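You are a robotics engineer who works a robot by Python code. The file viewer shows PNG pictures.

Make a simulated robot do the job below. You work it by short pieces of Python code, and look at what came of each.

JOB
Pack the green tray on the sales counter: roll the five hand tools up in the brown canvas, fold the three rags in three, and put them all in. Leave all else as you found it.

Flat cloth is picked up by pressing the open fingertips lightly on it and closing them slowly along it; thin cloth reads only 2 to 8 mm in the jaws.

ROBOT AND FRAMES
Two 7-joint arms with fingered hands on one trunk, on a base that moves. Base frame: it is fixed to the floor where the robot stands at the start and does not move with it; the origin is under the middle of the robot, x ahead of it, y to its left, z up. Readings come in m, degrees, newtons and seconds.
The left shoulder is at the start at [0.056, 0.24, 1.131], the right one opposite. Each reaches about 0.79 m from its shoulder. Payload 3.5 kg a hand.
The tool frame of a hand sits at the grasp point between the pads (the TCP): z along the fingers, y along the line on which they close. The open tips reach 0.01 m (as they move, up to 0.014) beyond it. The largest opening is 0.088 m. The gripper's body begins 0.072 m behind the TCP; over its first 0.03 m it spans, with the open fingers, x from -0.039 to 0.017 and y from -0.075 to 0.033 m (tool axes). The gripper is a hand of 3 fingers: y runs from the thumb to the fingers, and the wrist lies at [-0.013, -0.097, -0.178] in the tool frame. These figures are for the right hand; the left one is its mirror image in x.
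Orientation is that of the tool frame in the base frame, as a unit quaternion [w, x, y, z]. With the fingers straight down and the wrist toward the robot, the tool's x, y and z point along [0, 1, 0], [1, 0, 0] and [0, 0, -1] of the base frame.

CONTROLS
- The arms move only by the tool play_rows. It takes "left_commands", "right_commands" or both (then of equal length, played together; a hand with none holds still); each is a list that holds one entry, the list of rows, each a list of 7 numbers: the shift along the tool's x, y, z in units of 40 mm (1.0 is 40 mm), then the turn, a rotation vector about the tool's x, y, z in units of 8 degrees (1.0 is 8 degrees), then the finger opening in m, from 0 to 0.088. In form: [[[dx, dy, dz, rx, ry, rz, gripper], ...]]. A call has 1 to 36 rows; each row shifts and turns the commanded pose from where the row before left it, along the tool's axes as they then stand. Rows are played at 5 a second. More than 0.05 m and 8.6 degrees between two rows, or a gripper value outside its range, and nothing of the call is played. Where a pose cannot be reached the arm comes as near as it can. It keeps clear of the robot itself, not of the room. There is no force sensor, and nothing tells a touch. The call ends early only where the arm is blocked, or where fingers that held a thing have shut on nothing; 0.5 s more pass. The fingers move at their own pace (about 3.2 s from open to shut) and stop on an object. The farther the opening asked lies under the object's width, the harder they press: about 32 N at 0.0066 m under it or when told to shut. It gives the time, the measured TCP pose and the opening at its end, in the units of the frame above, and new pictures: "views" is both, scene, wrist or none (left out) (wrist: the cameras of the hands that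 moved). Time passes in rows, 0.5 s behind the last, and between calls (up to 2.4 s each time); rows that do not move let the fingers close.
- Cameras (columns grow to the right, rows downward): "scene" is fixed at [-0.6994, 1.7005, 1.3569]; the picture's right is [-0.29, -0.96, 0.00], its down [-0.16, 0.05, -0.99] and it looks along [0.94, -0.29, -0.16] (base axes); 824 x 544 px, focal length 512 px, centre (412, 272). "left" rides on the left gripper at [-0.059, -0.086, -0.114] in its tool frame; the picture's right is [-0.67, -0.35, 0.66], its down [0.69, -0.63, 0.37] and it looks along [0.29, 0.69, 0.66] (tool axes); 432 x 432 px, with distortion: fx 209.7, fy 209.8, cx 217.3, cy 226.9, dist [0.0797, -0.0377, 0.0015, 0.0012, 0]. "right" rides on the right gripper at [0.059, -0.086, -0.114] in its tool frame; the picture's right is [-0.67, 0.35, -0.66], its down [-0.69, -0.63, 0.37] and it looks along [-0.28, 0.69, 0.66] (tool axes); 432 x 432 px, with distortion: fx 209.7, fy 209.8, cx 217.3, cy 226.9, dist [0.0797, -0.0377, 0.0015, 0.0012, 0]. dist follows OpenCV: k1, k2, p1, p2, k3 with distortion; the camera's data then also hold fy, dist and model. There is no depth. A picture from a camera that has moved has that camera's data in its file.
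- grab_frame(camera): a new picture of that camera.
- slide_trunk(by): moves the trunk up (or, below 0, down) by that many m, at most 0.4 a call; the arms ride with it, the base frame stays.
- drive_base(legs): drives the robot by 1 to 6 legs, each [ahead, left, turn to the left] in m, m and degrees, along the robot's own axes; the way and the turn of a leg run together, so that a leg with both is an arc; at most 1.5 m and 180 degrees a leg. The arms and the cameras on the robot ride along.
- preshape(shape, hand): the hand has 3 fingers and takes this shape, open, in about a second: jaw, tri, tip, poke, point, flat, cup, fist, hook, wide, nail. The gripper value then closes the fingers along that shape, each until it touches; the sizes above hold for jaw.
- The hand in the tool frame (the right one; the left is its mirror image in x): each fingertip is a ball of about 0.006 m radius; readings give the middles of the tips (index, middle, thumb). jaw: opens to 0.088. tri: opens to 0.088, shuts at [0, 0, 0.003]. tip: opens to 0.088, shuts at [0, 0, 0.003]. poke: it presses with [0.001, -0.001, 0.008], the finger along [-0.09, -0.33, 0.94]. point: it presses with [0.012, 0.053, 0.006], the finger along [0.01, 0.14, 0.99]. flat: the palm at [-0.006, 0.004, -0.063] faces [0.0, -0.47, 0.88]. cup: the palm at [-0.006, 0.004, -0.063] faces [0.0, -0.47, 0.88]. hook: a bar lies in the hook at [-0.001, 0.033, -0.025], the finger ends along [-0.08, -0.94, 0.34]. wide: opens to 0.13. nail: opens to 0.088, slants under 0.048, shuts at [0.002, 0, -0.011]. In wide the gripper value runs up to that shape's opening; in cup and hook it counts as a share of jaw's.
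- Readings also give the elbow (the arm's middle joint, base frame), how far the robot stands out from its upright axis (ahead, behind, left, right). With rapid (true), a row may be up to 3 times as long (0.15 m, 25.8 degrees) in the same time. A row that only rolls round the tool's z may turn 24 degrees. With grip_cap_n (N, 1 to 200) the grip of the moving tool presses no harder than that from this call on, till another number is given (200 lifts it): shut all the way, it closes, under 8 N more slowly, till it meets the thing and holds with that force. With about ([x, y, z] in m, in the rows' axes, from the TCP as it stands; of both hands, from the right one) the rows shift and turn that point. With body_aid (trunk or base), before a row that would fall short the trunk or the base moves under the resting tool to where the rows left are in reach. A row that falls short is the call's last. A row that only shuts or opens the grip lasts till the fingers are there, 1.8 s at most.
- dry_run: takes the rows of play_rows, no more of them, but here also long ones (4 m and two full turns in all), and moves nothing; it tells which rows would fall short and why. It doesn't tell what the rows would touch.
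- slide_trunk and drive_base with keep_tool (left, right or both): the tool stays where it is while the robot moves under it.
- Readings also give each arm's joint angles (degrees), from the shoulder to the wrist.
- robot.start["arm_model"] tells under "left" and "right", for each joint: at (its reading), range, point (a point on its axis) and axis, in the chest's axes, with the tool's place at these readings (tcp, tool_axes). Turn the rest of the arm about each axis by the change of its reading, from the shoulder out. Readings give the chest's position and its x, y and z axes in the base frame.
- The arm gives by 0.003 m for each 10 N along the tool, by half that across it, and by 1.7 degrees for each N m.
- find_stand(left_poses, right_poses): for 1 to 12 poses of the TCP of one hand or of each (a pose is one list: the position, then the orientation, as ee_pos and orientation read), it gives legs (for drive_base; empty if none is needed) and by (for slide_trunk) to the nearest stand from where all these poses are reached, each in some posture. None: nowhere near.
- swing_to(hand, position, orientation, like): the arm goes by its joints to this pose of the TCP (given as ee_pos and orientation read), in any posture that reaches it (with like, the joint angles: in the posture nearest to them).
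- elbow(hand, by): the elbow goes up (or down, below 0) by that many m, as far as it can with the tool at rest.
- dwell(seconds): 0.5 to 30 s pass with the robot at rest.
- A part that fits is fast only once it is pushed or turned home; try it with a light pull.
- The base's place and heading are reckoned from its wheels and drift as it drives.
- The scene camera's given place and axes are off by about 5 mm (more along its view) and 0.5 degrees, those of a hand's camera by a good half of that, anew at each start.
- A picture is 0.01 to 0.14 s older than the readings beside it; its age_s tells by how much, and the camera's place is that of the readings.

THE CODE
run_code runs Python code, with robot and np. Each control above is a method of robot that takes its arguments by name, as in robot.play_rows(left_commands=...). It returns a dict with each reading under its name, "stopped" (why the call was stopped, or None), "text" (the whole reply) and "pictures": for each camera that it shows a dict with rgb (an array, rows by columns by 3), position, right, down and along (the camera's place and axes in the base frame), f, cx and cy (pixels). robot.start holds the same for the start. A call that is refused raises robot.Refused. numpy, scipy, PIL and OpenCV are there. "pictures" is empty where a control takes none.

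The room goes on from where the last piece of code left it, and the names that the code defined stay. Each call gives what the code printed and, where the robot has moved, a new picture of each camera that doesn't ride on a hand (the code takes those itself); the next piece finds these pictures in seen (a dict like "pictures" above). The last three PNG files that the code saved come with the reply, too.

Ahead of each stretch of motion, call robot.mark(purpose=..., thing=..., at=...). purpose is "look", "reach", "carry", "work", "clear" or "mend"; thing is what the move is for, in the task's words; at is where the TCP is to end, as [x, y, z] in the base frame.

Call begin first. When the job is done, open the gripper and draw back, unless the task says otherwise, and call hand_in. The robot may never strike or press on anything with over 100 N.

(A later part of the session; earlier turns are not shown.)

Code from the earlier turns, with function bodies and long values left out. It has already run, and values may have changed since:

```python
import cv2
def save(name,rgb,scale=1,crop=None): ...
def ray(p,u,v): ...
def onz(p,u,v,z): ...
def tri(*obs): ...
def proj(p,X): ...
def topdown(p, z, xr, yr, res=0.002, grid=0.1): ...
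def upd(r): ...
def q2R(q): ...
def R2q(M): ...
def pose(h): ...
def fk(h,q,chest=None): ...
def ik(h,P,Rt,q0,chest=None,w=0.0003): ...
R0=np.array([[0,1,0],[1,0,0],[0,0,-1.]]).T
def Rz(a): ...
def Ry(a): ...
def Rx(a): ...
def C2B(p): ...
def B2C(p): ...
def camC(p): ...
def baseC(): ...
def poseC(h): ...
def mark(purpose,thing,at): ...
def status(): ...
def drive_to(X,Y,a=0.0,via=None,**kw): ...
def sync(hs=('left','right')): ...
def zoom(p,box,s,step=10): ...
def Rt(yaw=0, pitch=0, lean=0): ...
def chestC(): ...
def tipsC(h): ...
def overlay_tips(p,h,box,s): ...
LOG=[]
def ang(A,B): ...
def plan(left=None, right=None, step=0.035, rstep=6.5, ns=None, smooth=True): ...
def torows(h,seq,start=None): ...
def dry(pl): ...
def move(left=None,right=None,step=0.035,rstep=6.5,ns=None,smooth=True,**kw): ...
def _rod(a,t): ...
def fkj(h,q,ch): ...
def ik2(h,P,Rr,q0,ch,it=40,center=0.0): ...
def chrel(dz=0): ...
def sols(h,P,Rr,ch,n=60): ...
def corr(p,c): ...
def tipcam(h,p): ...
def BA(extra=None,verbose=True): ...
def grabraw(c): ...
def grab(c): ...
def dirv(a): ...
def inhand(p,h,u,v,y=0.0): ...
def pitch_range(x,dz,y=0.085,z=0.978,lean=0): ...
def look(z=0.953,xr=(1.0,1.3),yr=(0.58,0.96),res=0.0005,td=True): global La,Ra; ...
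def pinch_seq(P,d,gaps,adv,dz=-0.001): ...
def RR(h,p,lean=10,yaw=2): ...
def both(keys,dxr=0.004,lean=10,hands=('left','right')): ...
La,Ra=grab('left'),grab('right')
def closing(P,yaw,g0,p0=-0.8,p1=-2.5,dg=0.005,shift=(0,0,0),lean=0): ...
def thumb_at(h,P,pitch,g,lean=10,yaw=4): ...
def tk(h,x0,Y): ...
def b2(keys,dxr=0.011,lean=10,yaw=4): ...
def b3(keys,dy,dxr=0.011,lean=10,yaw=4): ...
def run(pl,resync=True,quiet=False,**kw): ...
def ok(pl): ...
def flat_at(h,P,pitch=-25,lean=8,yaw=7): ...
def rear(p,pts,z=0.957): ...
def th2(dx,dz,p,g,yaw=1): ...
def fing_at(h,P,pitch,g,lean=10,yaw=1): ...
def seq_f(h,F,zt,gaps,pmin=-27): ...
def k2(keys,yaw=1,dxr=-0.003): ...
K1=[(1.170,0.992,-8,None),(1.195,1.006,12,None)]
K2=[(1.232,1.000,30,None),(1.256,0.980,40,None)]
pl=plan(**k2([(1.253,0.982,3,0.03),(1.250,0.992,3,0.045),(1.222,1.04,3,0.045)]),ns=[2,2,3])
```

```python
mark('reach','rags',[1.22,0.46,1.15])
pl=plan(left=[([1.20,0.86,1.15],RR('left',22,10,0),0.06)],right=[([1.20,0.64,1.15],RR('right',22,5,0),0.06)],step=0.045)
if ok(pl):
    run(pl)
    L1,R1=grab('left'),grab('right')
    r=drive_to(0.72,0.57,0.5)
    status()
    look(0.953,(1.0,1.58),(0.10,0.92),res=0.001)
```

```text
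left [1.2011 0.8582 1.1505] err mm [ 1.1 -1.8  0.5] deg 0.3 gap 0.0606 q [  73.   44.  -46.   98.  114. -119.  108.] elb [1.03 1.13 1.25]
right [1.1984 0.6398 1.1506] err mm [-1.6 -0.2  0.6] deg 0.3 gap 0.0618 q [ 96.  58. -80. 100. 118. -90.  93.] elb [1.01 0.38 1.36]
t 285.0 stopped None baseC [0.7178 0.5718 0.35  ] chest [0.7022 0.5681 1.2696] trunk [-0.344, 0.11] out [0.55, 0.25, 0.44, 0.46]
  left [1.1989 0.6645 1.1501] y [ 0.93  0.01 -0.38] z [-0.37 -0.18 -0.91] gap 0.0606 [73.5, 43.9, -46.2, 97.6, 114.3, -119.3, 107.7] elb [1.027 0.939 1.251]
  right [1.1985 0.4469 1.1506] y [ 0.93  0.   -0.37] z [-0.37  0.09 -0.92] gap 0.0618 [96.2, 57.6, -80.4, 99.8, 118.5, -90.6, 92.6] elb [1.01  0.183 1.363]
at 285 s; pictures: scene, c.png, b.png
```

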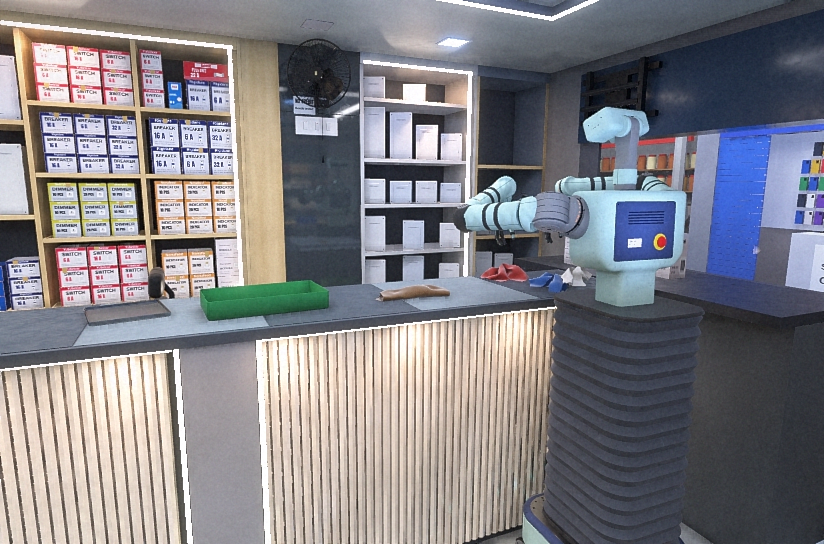

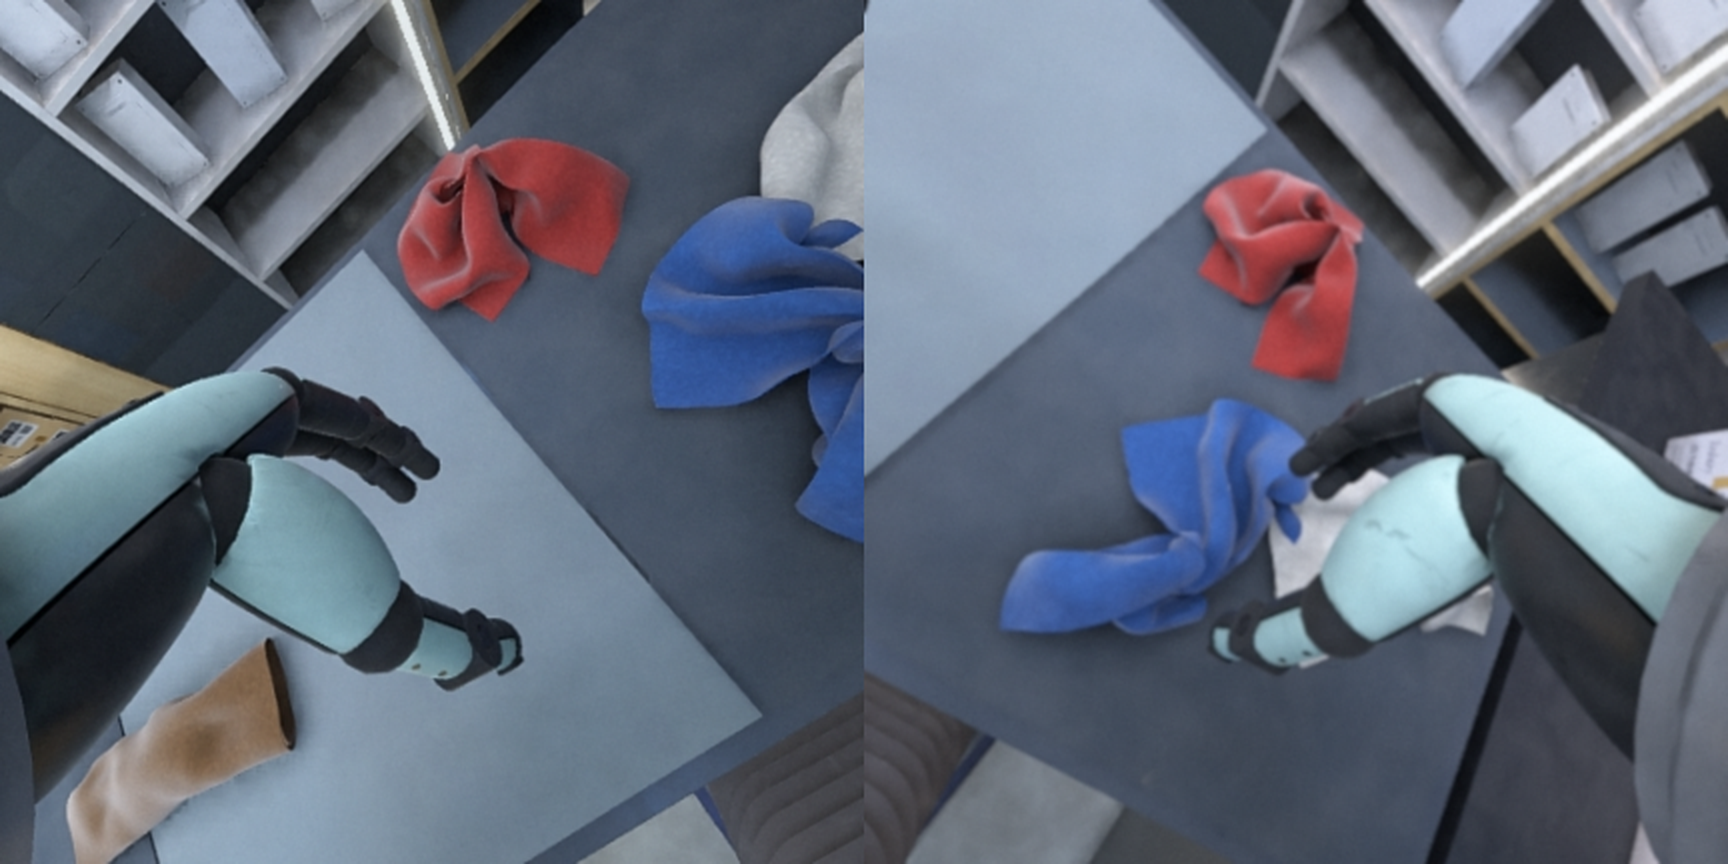

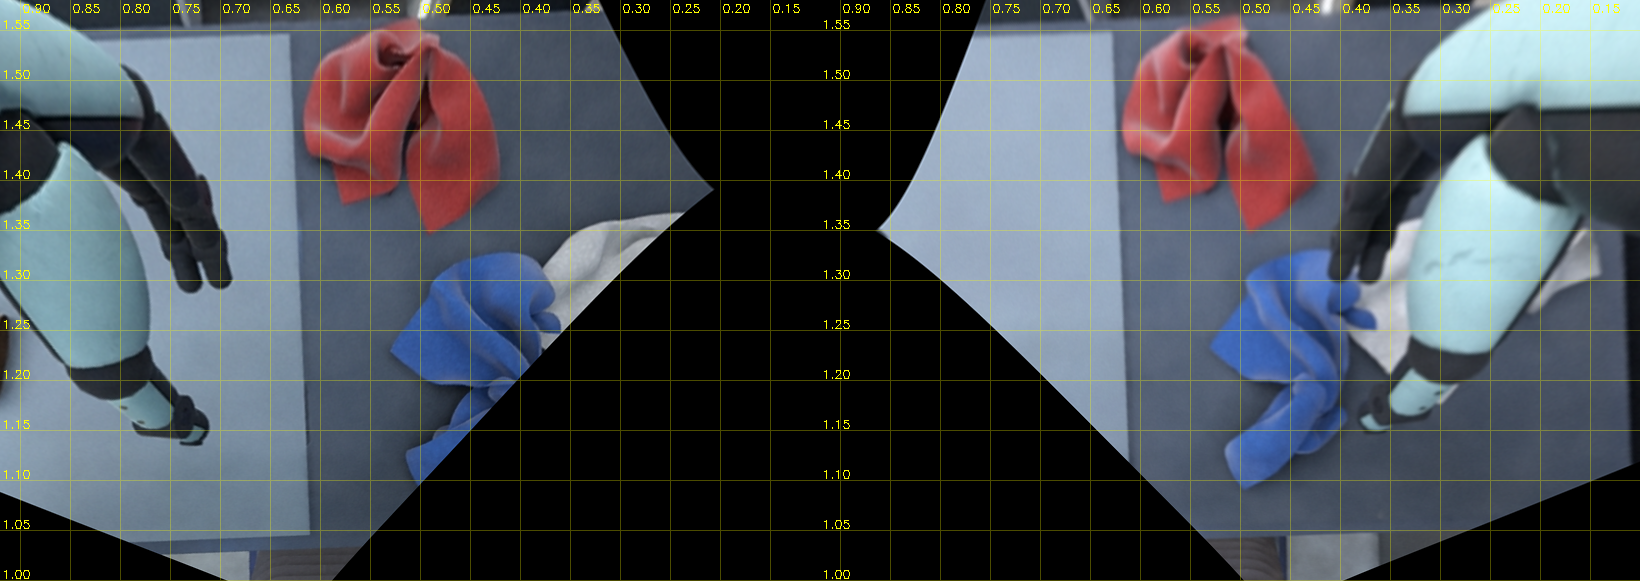

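```python
L2,R2=La,Ra
def avg(c,n=6):
    ps=[grab(c) for _ in range(n)];p=dict(ps[0]);p['rgb']=np.mean([q['rgb'] for q in ps],0).round().astype(np.uint8);return p
def gam(im,g=0.7): return (255*(im/255.)**g).astype(np.uint8)
L2,R2=avg('left'),avg('right')
save('a.png',np.hstack([gam(topdown(p,0.957,(1.06,1.38),(0.30,0.58),0.0005,0.05)) for p in(L2,R2,R1)]))
save('b.png',gam(zoom(R2,(50,180,240,330),7)))
save('c.png',gam(zoom(R1,(200,180,432,432),5)))
```

```text
at 285 s; pictures: a.png, b.png, c.png
```

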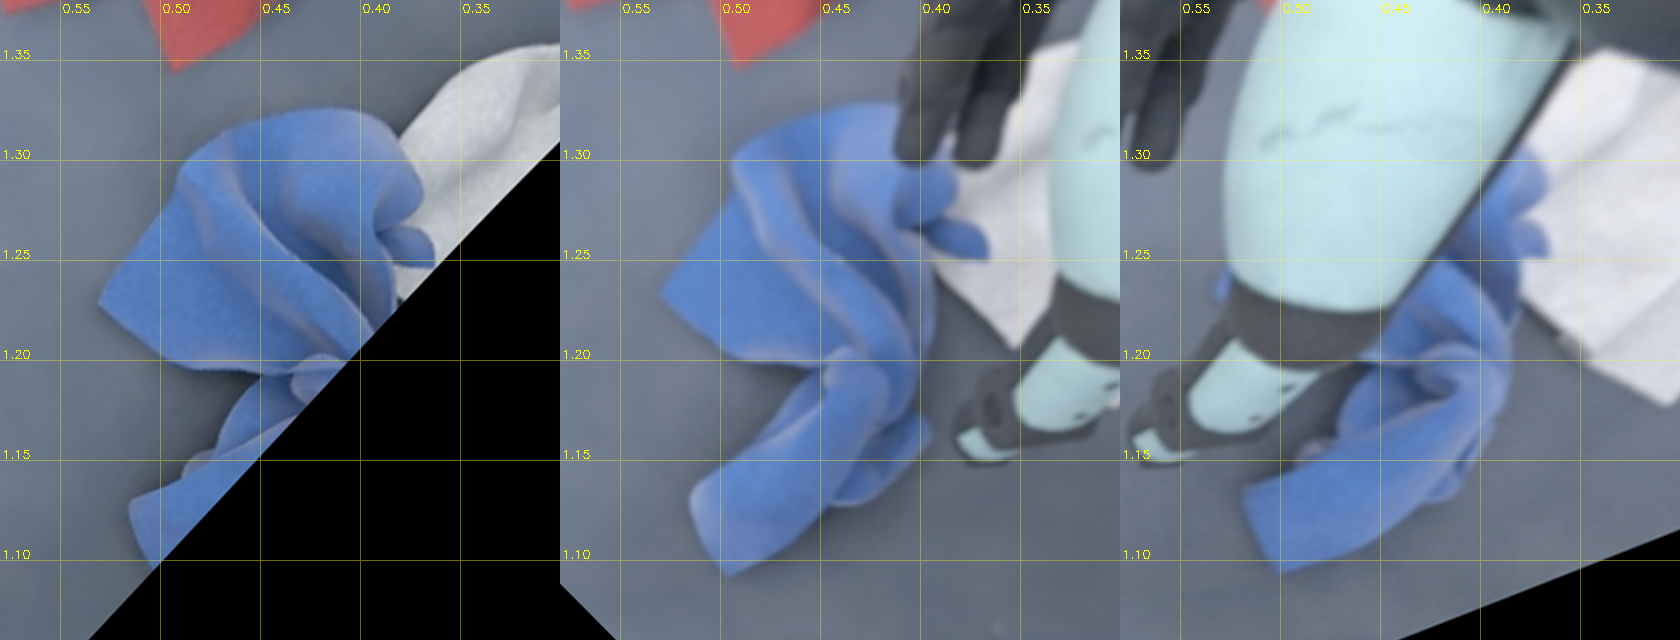

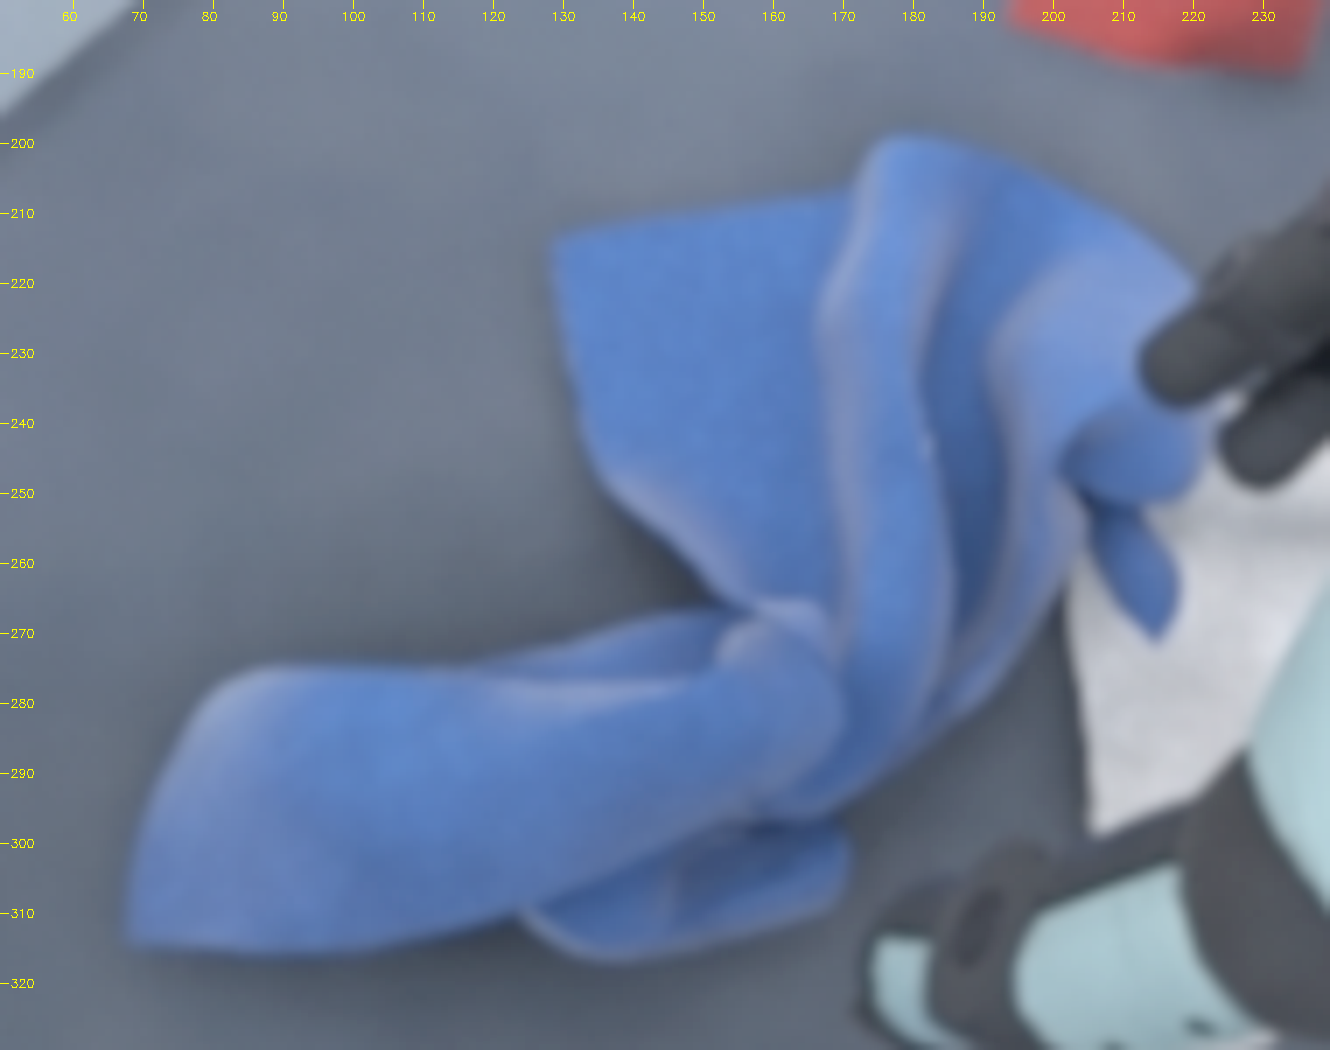

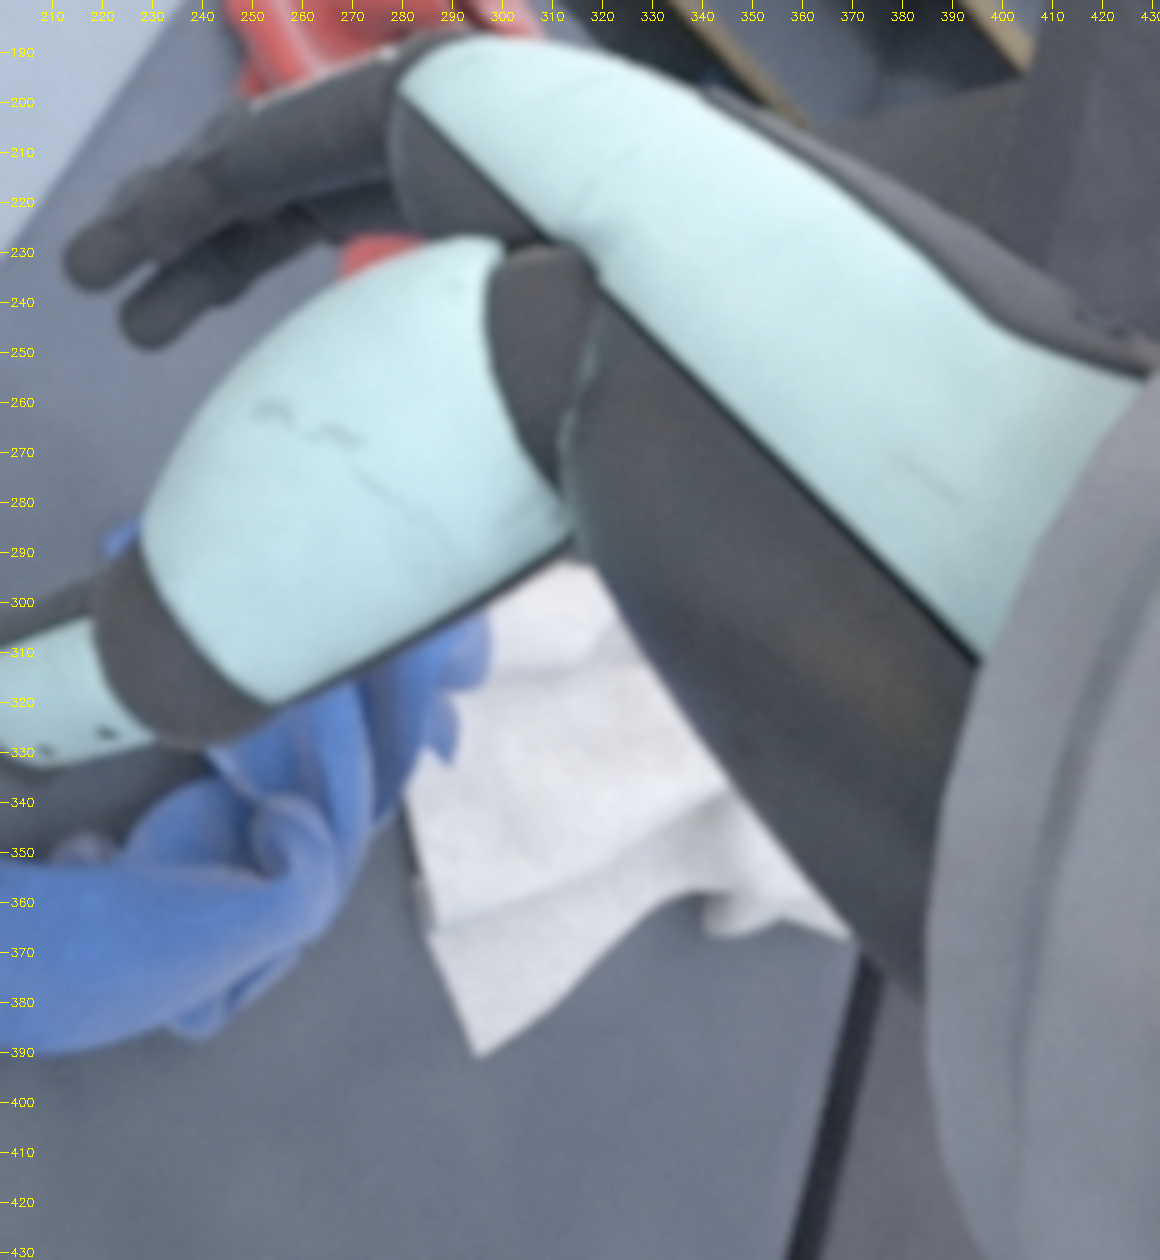

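```python
A=np.array([1.230,0.530,0]);Bc=np.array([1.093,0.497,0])
def cpose(c,yaw,z,g=0.03,inset=0.002,pitch=-1.0):
    P=np.array([c[0],c[1],0])+(inset+g/2+0.006)*dirv(yaw);P[2]=z
    return (P,Rz(yaw)@Ry(pitch)@R0,g)
pl=plan(left=[cpose(A,-82,1.03),cpose(A,-82,0.957)],right=[cpose(Bc,-15,1.03),cpose(Bc,-15,0.957)])
print(ok(pl))
pl=plan(left=[cpose(A,-80,1.025)],right=[cpose(Bc,-15,1.025)])
mark('reach','blue rag',cpose(A,-82,0.957)[0])
if ok(pl):
    run(pl)
    La,Ra=avg('left',4),avg('right',4)
    save('c.png',gam(np.hstack([La['rgb'],Ra['rgb']]),0.8),2)
    save('b.png',np.hstack([gam(topdown(p,0.954,(1.06,1.36),(0.33,0.58),0.0004,0.05)) for p in(La,Ra)]))
```

```text
True
left [1.2342 0.5091 1.0247] err mm [ 0.2  1.7 -0.3] deg 0.2 gap 0.0312 q [ 62.  12. -38.  69.  92. -87.  -6.] elb [1.02 0.81 1.14]
right [1.1152 0.4928 1.0253] err mm [0.  1.8 0.3] deg 0.3 gap 0.0282 q [  95.   42. -100.  127.   83. -105.  161.] elb [1.05 0.25 1.33]
at 288 s; pictures: scene, c.png, b.png
```

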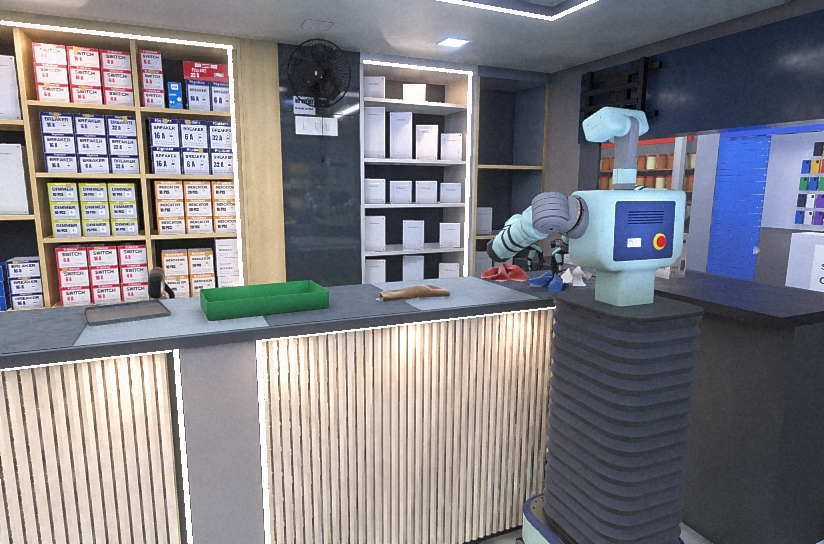

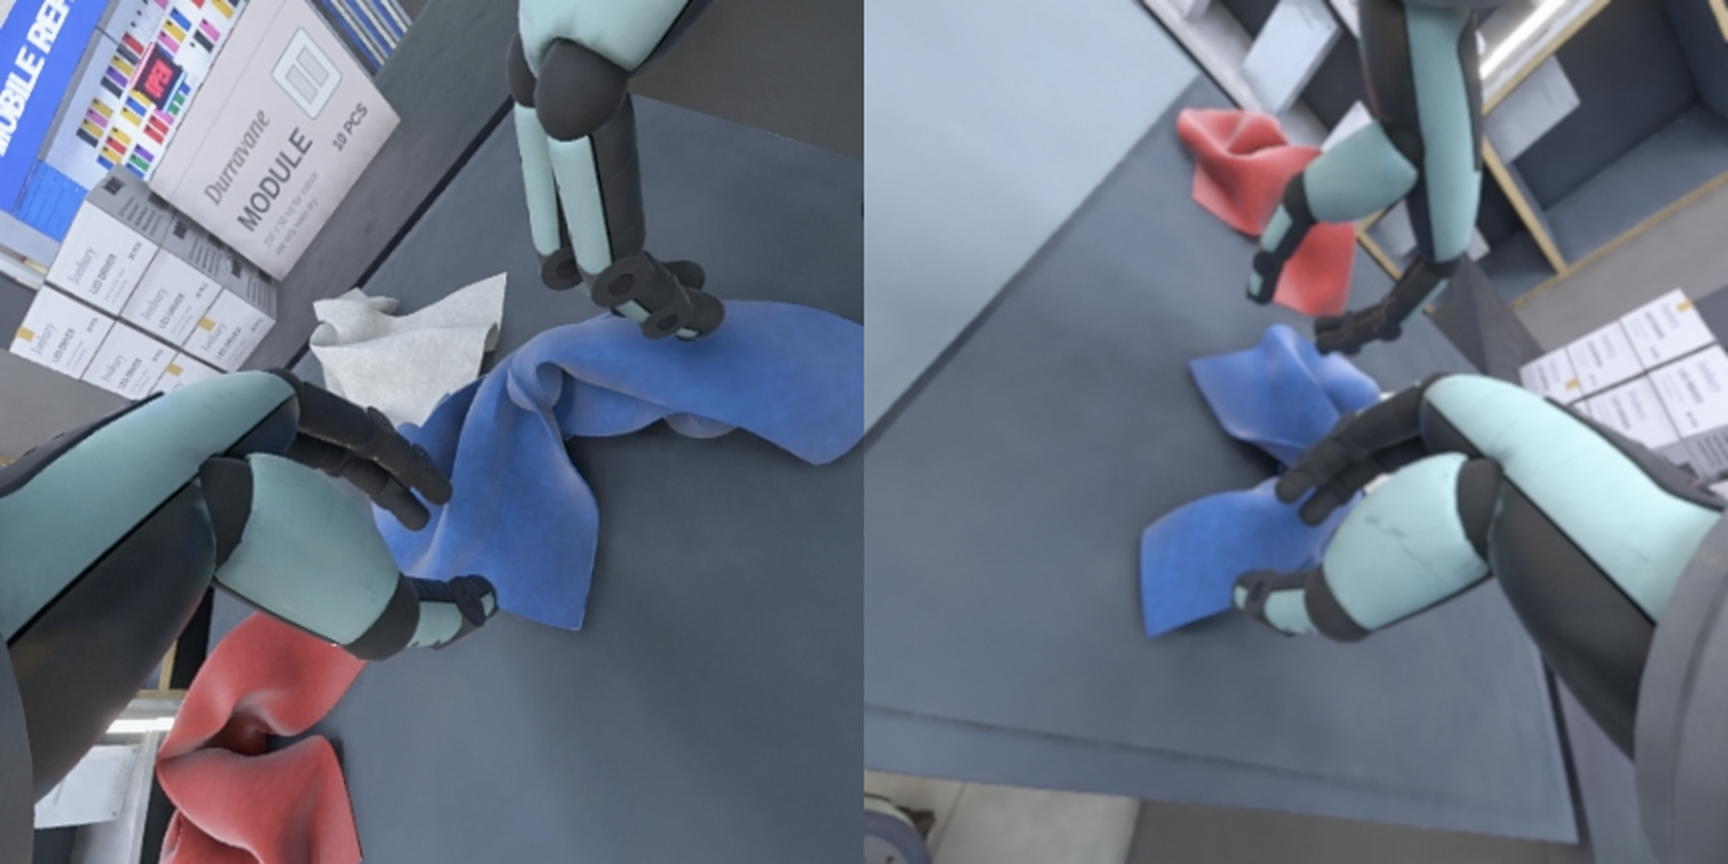

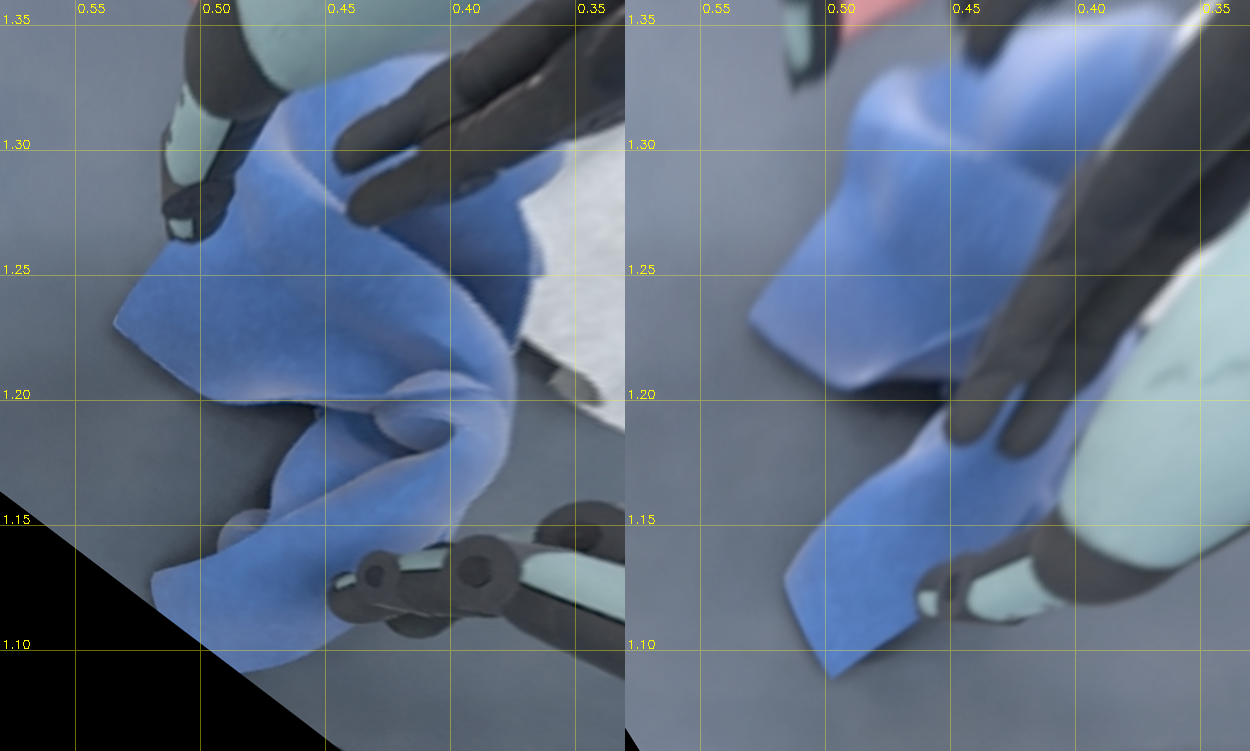

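```python
def enh(im,lo=1,hi=99.5,sharp=1.0):
    f=im.astype(np.float32);b=cv2.GaussianBlur(f,(0,0),6);f=f+sharp*(f-b)
    a,c=np.percentile(f,[lo,hi]);return np.clip((f-a)/(c-a)*255,0,255).astype(np.uint8)
La,Ra=avg('left',10),avg('right',10)
save('a.png',enh(zoom(La,(235,135,432,325),7)))
save('b.png',enh(zoom(Ra,(125,150,265,330),7)))
```

```text
at 288 s; pictures: a.png, b.png
```

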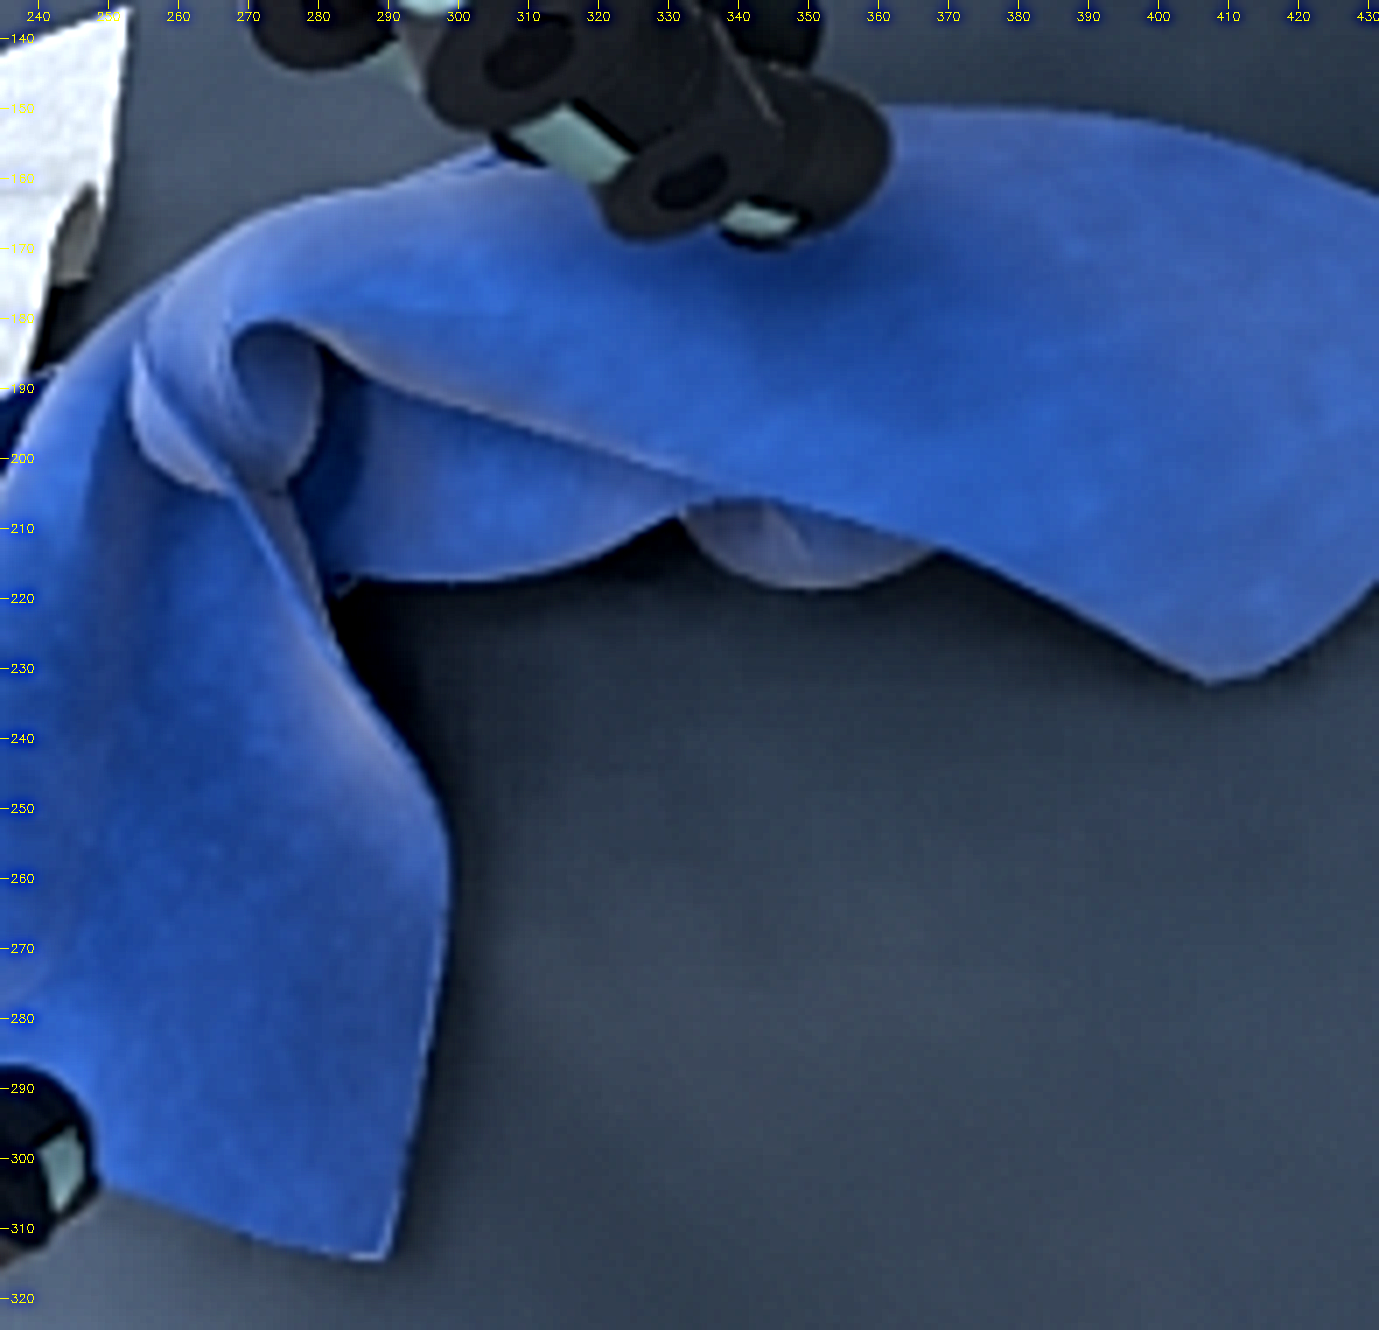

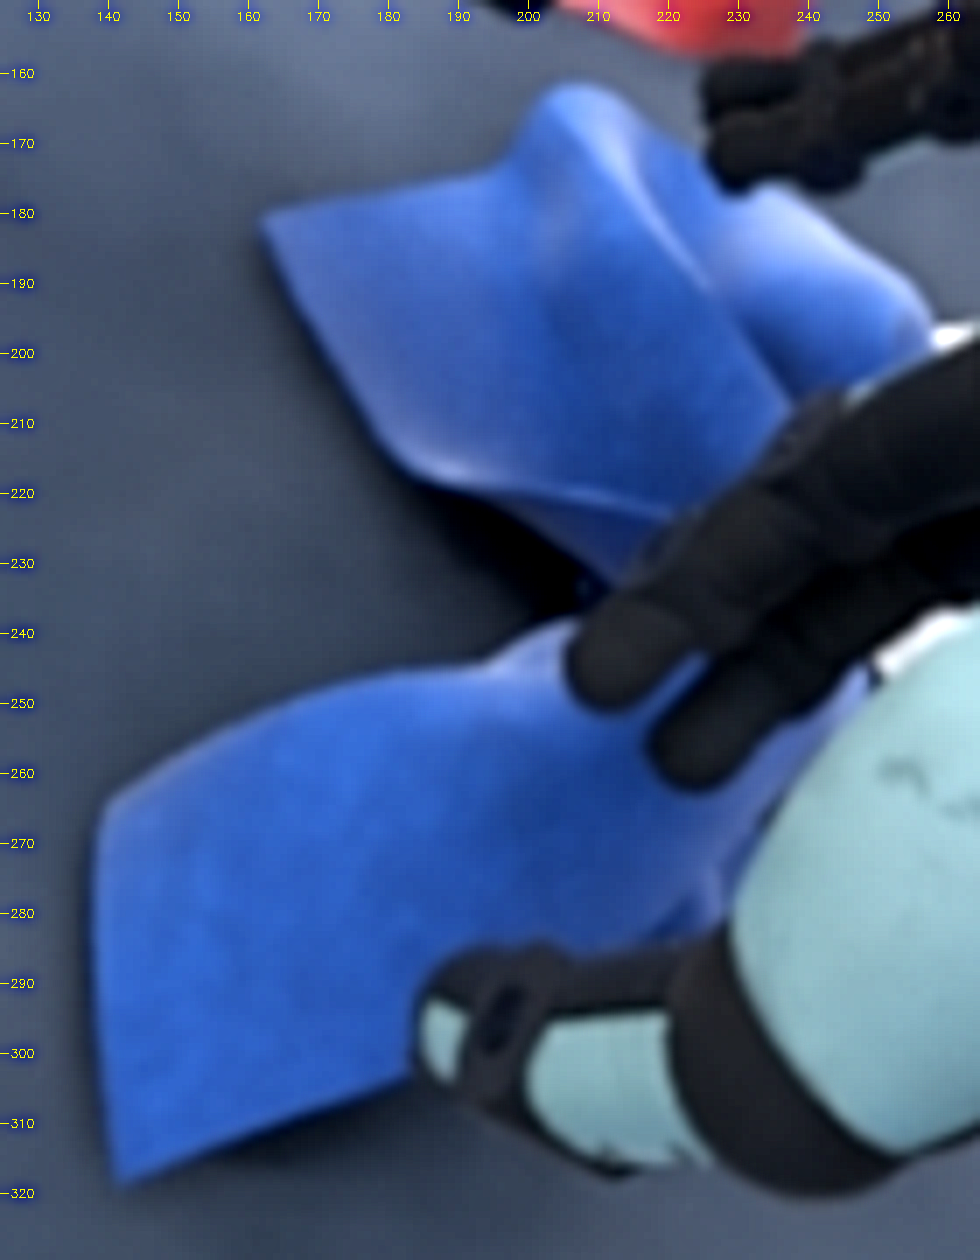

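```python
A=np.array([1.231,0.532,0]);Bc=np.array([1.091,0.497,0])
def pinch_keys(c,yaw,g0=0.034,z=0.9568,inset=0.004,mover=0.35,off=(0,0,0)):
    P,Rr,g=cpose(c,yaw,z,g0,inset);P=P+np.array(off)
    return [(P+[0,0,0.015],Rr,g0),(P,Rr,g0)]+closing(P,yaw,g0,p0=-1.0,p1=-2.5,shift=dirv(yaw)*mover*(g0-0.012))
KL=pinch_keys(A,-82,off=(0,-0.0015,0));KR=pinch_keys(Bc,-12,off=(0,-0.0015,0))
pl=plan(left=KL,right=KR,ns=[3,2]+[1]*(len(KL)-3)+[2],smooth=False)
if ok(pl):
    run(pl,grip_cap_n=25)
    print(tipsC('left'),tipsC('right'))
    La,Ra=avg('left',3),avg('right',3)
    save('c.png',gam(np.hstack([La['rgb'],Ra['rgb']]),0.8),2)
```

```text
left [1.2354 0.4983 0.9592] err mm [-0.4  2.1  2.4] deg 0.3 gap 0.0045 q [ 58.   8. -38.  59.  89. -79. -20.] elb [1.01 0.79 1.12]
right [1.1253 0.4905 0.9608] err mm [0.4 2.2 4. ] deg 0.6 gap 0.006 q [  86.   38. -104.  120.   69. -102.  158.] elb [1.05 0.25 1.27]
[[1.2301 0.4903 0.9572]
 [1.2451 0.4944 0.9579]
 [1.2348 0.4999 0.9587]] [[1.1313 0.494  0.9598]
 [1.1305 0.48   0.9602]
 [1.128  0.4891 0.9628]]
at 291 s; pictures: scene, c.png
```

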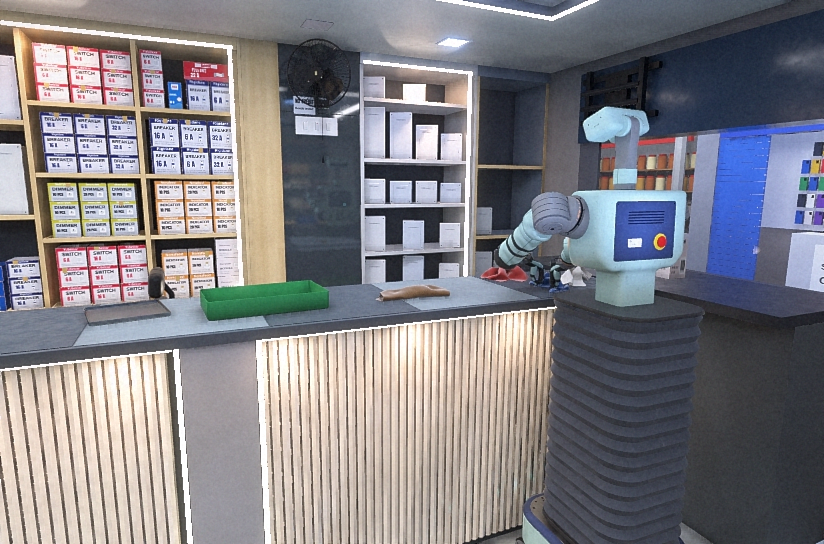

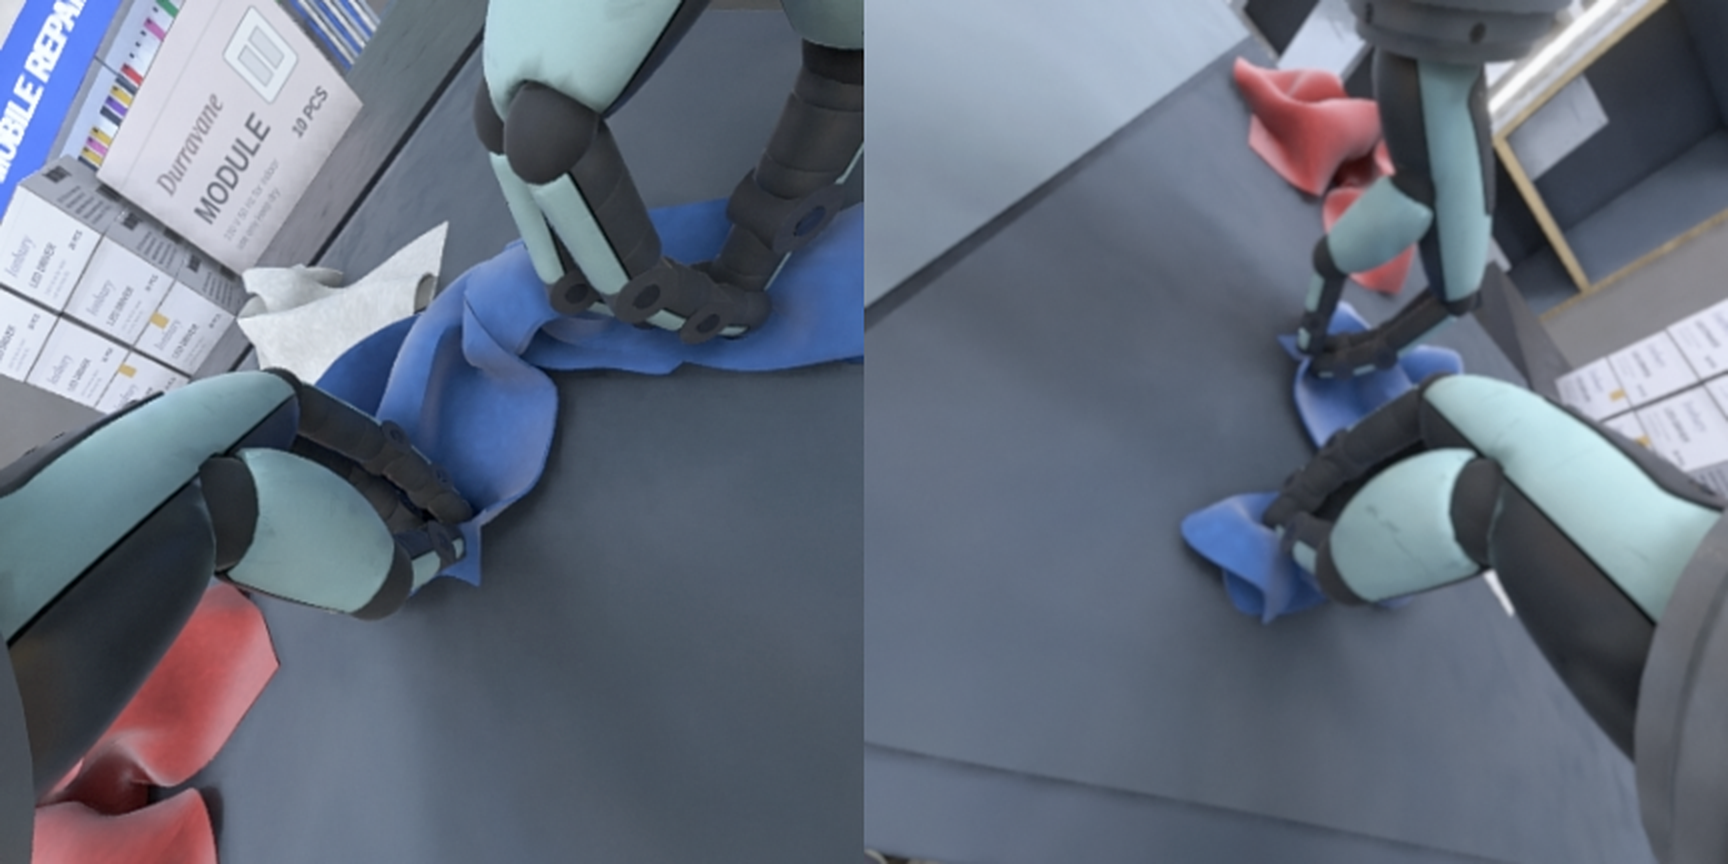

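```python
mark('work','blue rag',[1.22,0.77,1.25])
pl=plan(left=[([1.235,0.56,1.04],Rt(-70),None),([1.22,0.70,1.17],Rt(-45),None),([1.22,0.76,1.26],Rt(-35),None)],
        right=[([1.14,0.48,1.04],Rt(-5),None),([1.20,0.52,1.17],Rt(20),None),([1.22,0.565,1.26],Rt(35),None)],ns=[4,6,4])
if ok(pl):
    run(pl)
    La,Ra=avg('left',3),avg('right',3)
    save('c.png',gam(np.hstack([La['rgb'],Ra['rgb']]),0.8),2)
    S=avg('scene',3);save('a.png',zoom(S,(450,180,600,310),7))
```

```text
STOPPED stopped in row 14 (right hand): the held thing left the tool; the commanded pose is now the measured one []
left [1.2197 0.7635 1.259 ] err mm [0. 0. 0.] deg 0.0 gap 0.0 q [  70.   58.  -28.  100.  115. -108.   51.] elb [0.99 1.   1.27]
right [1.2191 0.5683 1.2604] err mm [0. 0. 0.] deg 0.0 gap 0.0 q [107.  48. -76.  94. 111. -76.  61.] elb [1.02 0.24 1.41]
at 296 s; pictures: scene, c.png, a.png
```

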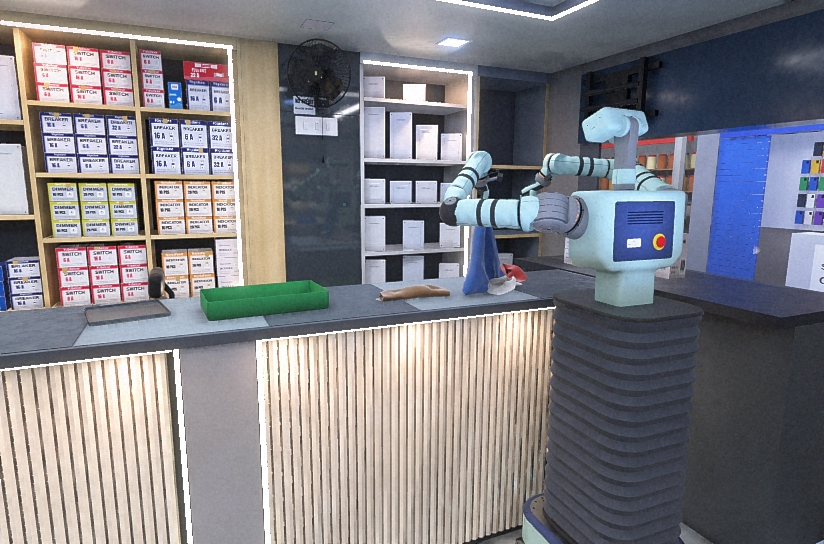

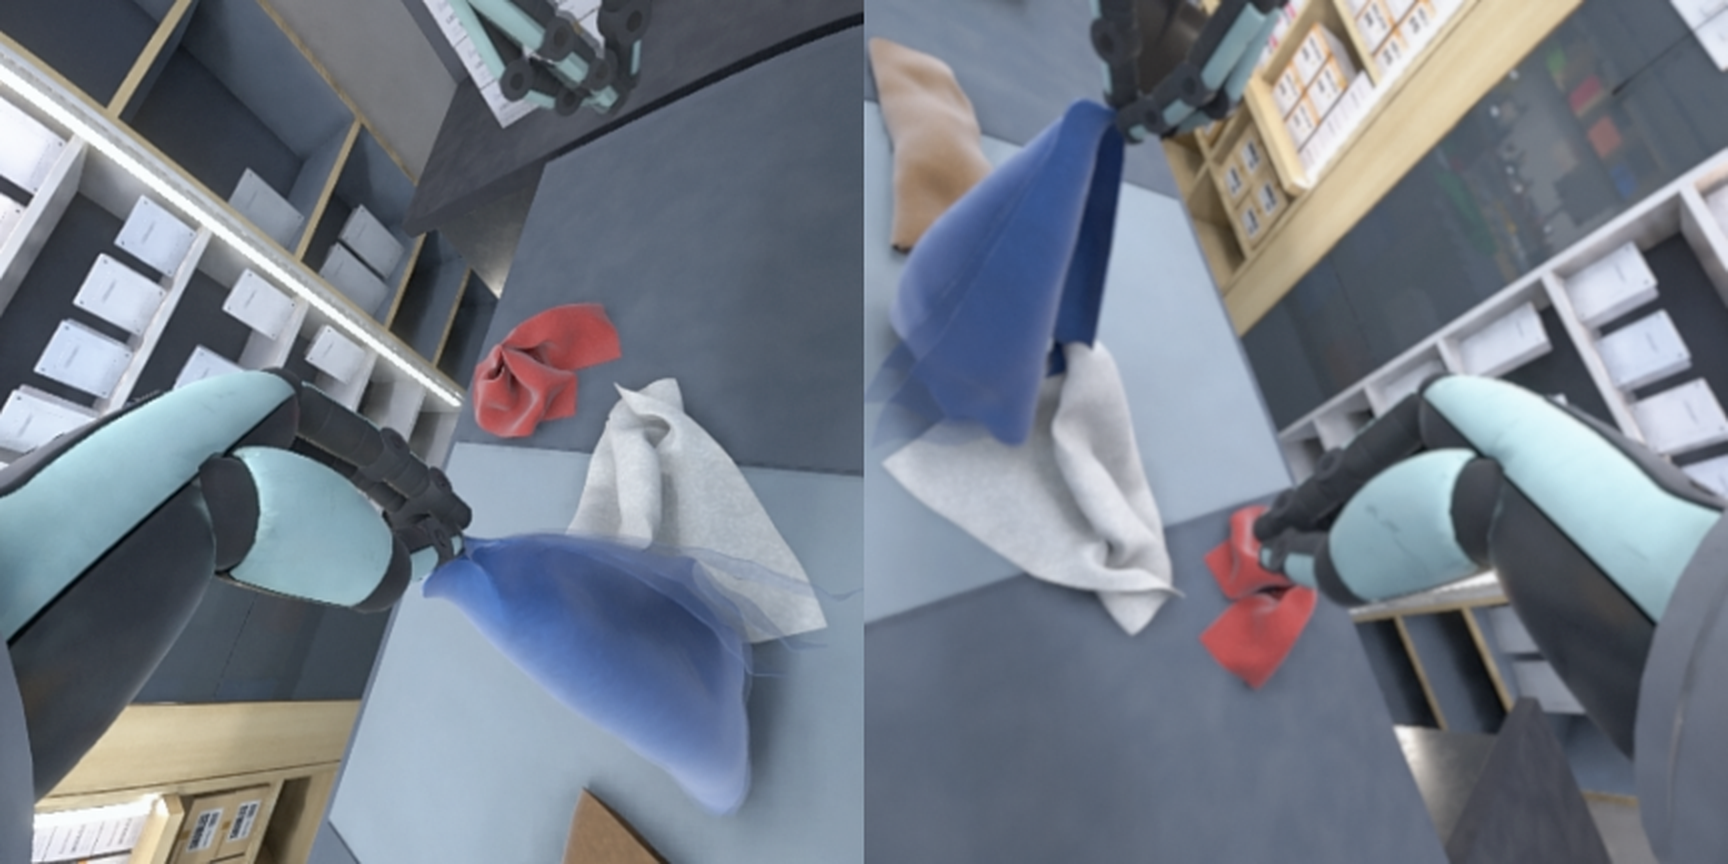

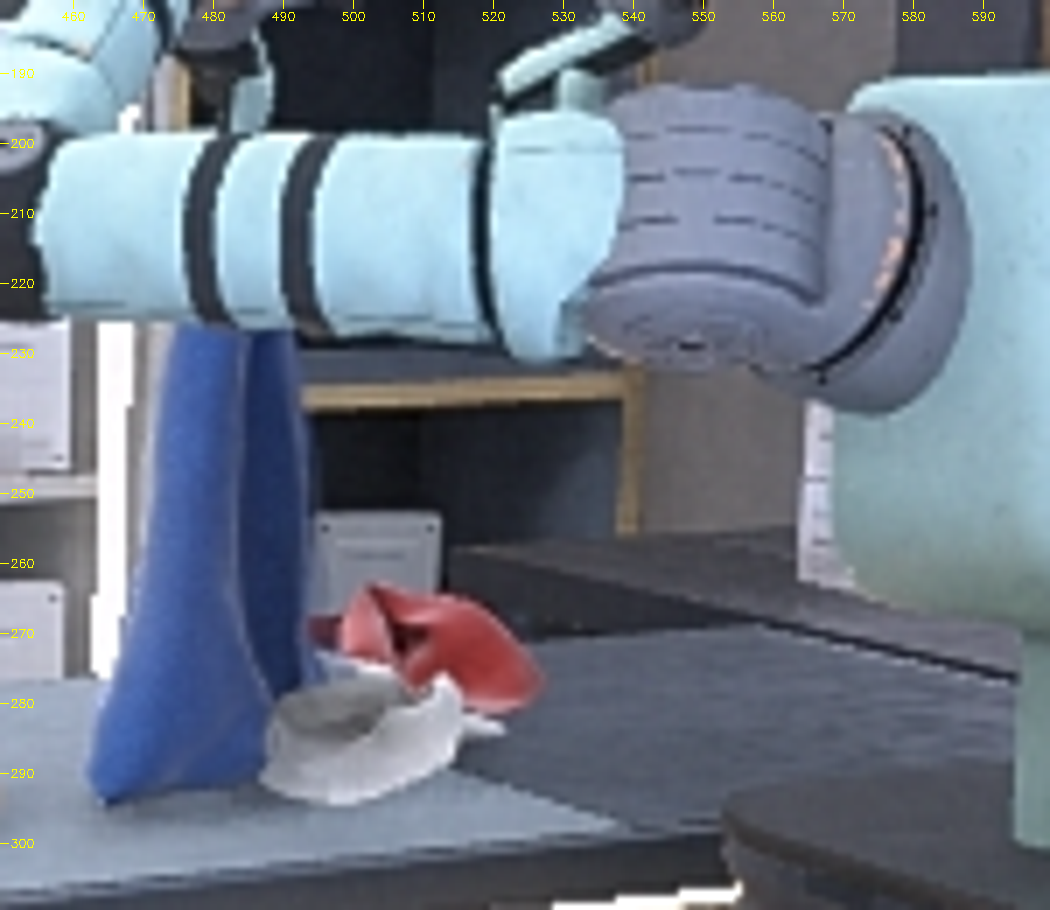

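```python
print(LOG[-1]['text'][:300])
La,Ra=avg('left',5),avg('right',5)
save('c.png',gam(np.hstack([La['rgb'],Ra['rgb']]),0.8),2)
S=avg('scene',3);save('a.png',zoom(S,(450,210,550,310),10))
save('b.png',np.hstack([gam(topdown(p,0.954,(1.03,1.45),(0.45,0.93),0.0006,0.05)) for p in(La,Ra)]))
```

```text
time_s: 294.8
left_ee_pos: [1.1262, 0.8957, 1.259]
left_orientation: [0.001, 0.86, 0.511, -0.001]
left_finger_gap: 0.0
left_shape: jaw
left_fingertips: [[-0.006, 0.0069, 0.0043], [0.0057, 0.0062, 0.004], [0.0008, 0.0003, -0.0003]]
left_joint angles: [70.3, 58.0, -28.2, 100.5, 115.2, -108.5, 50.9]
le
at 297 s; pictures: c.png, a.png, b.png
```

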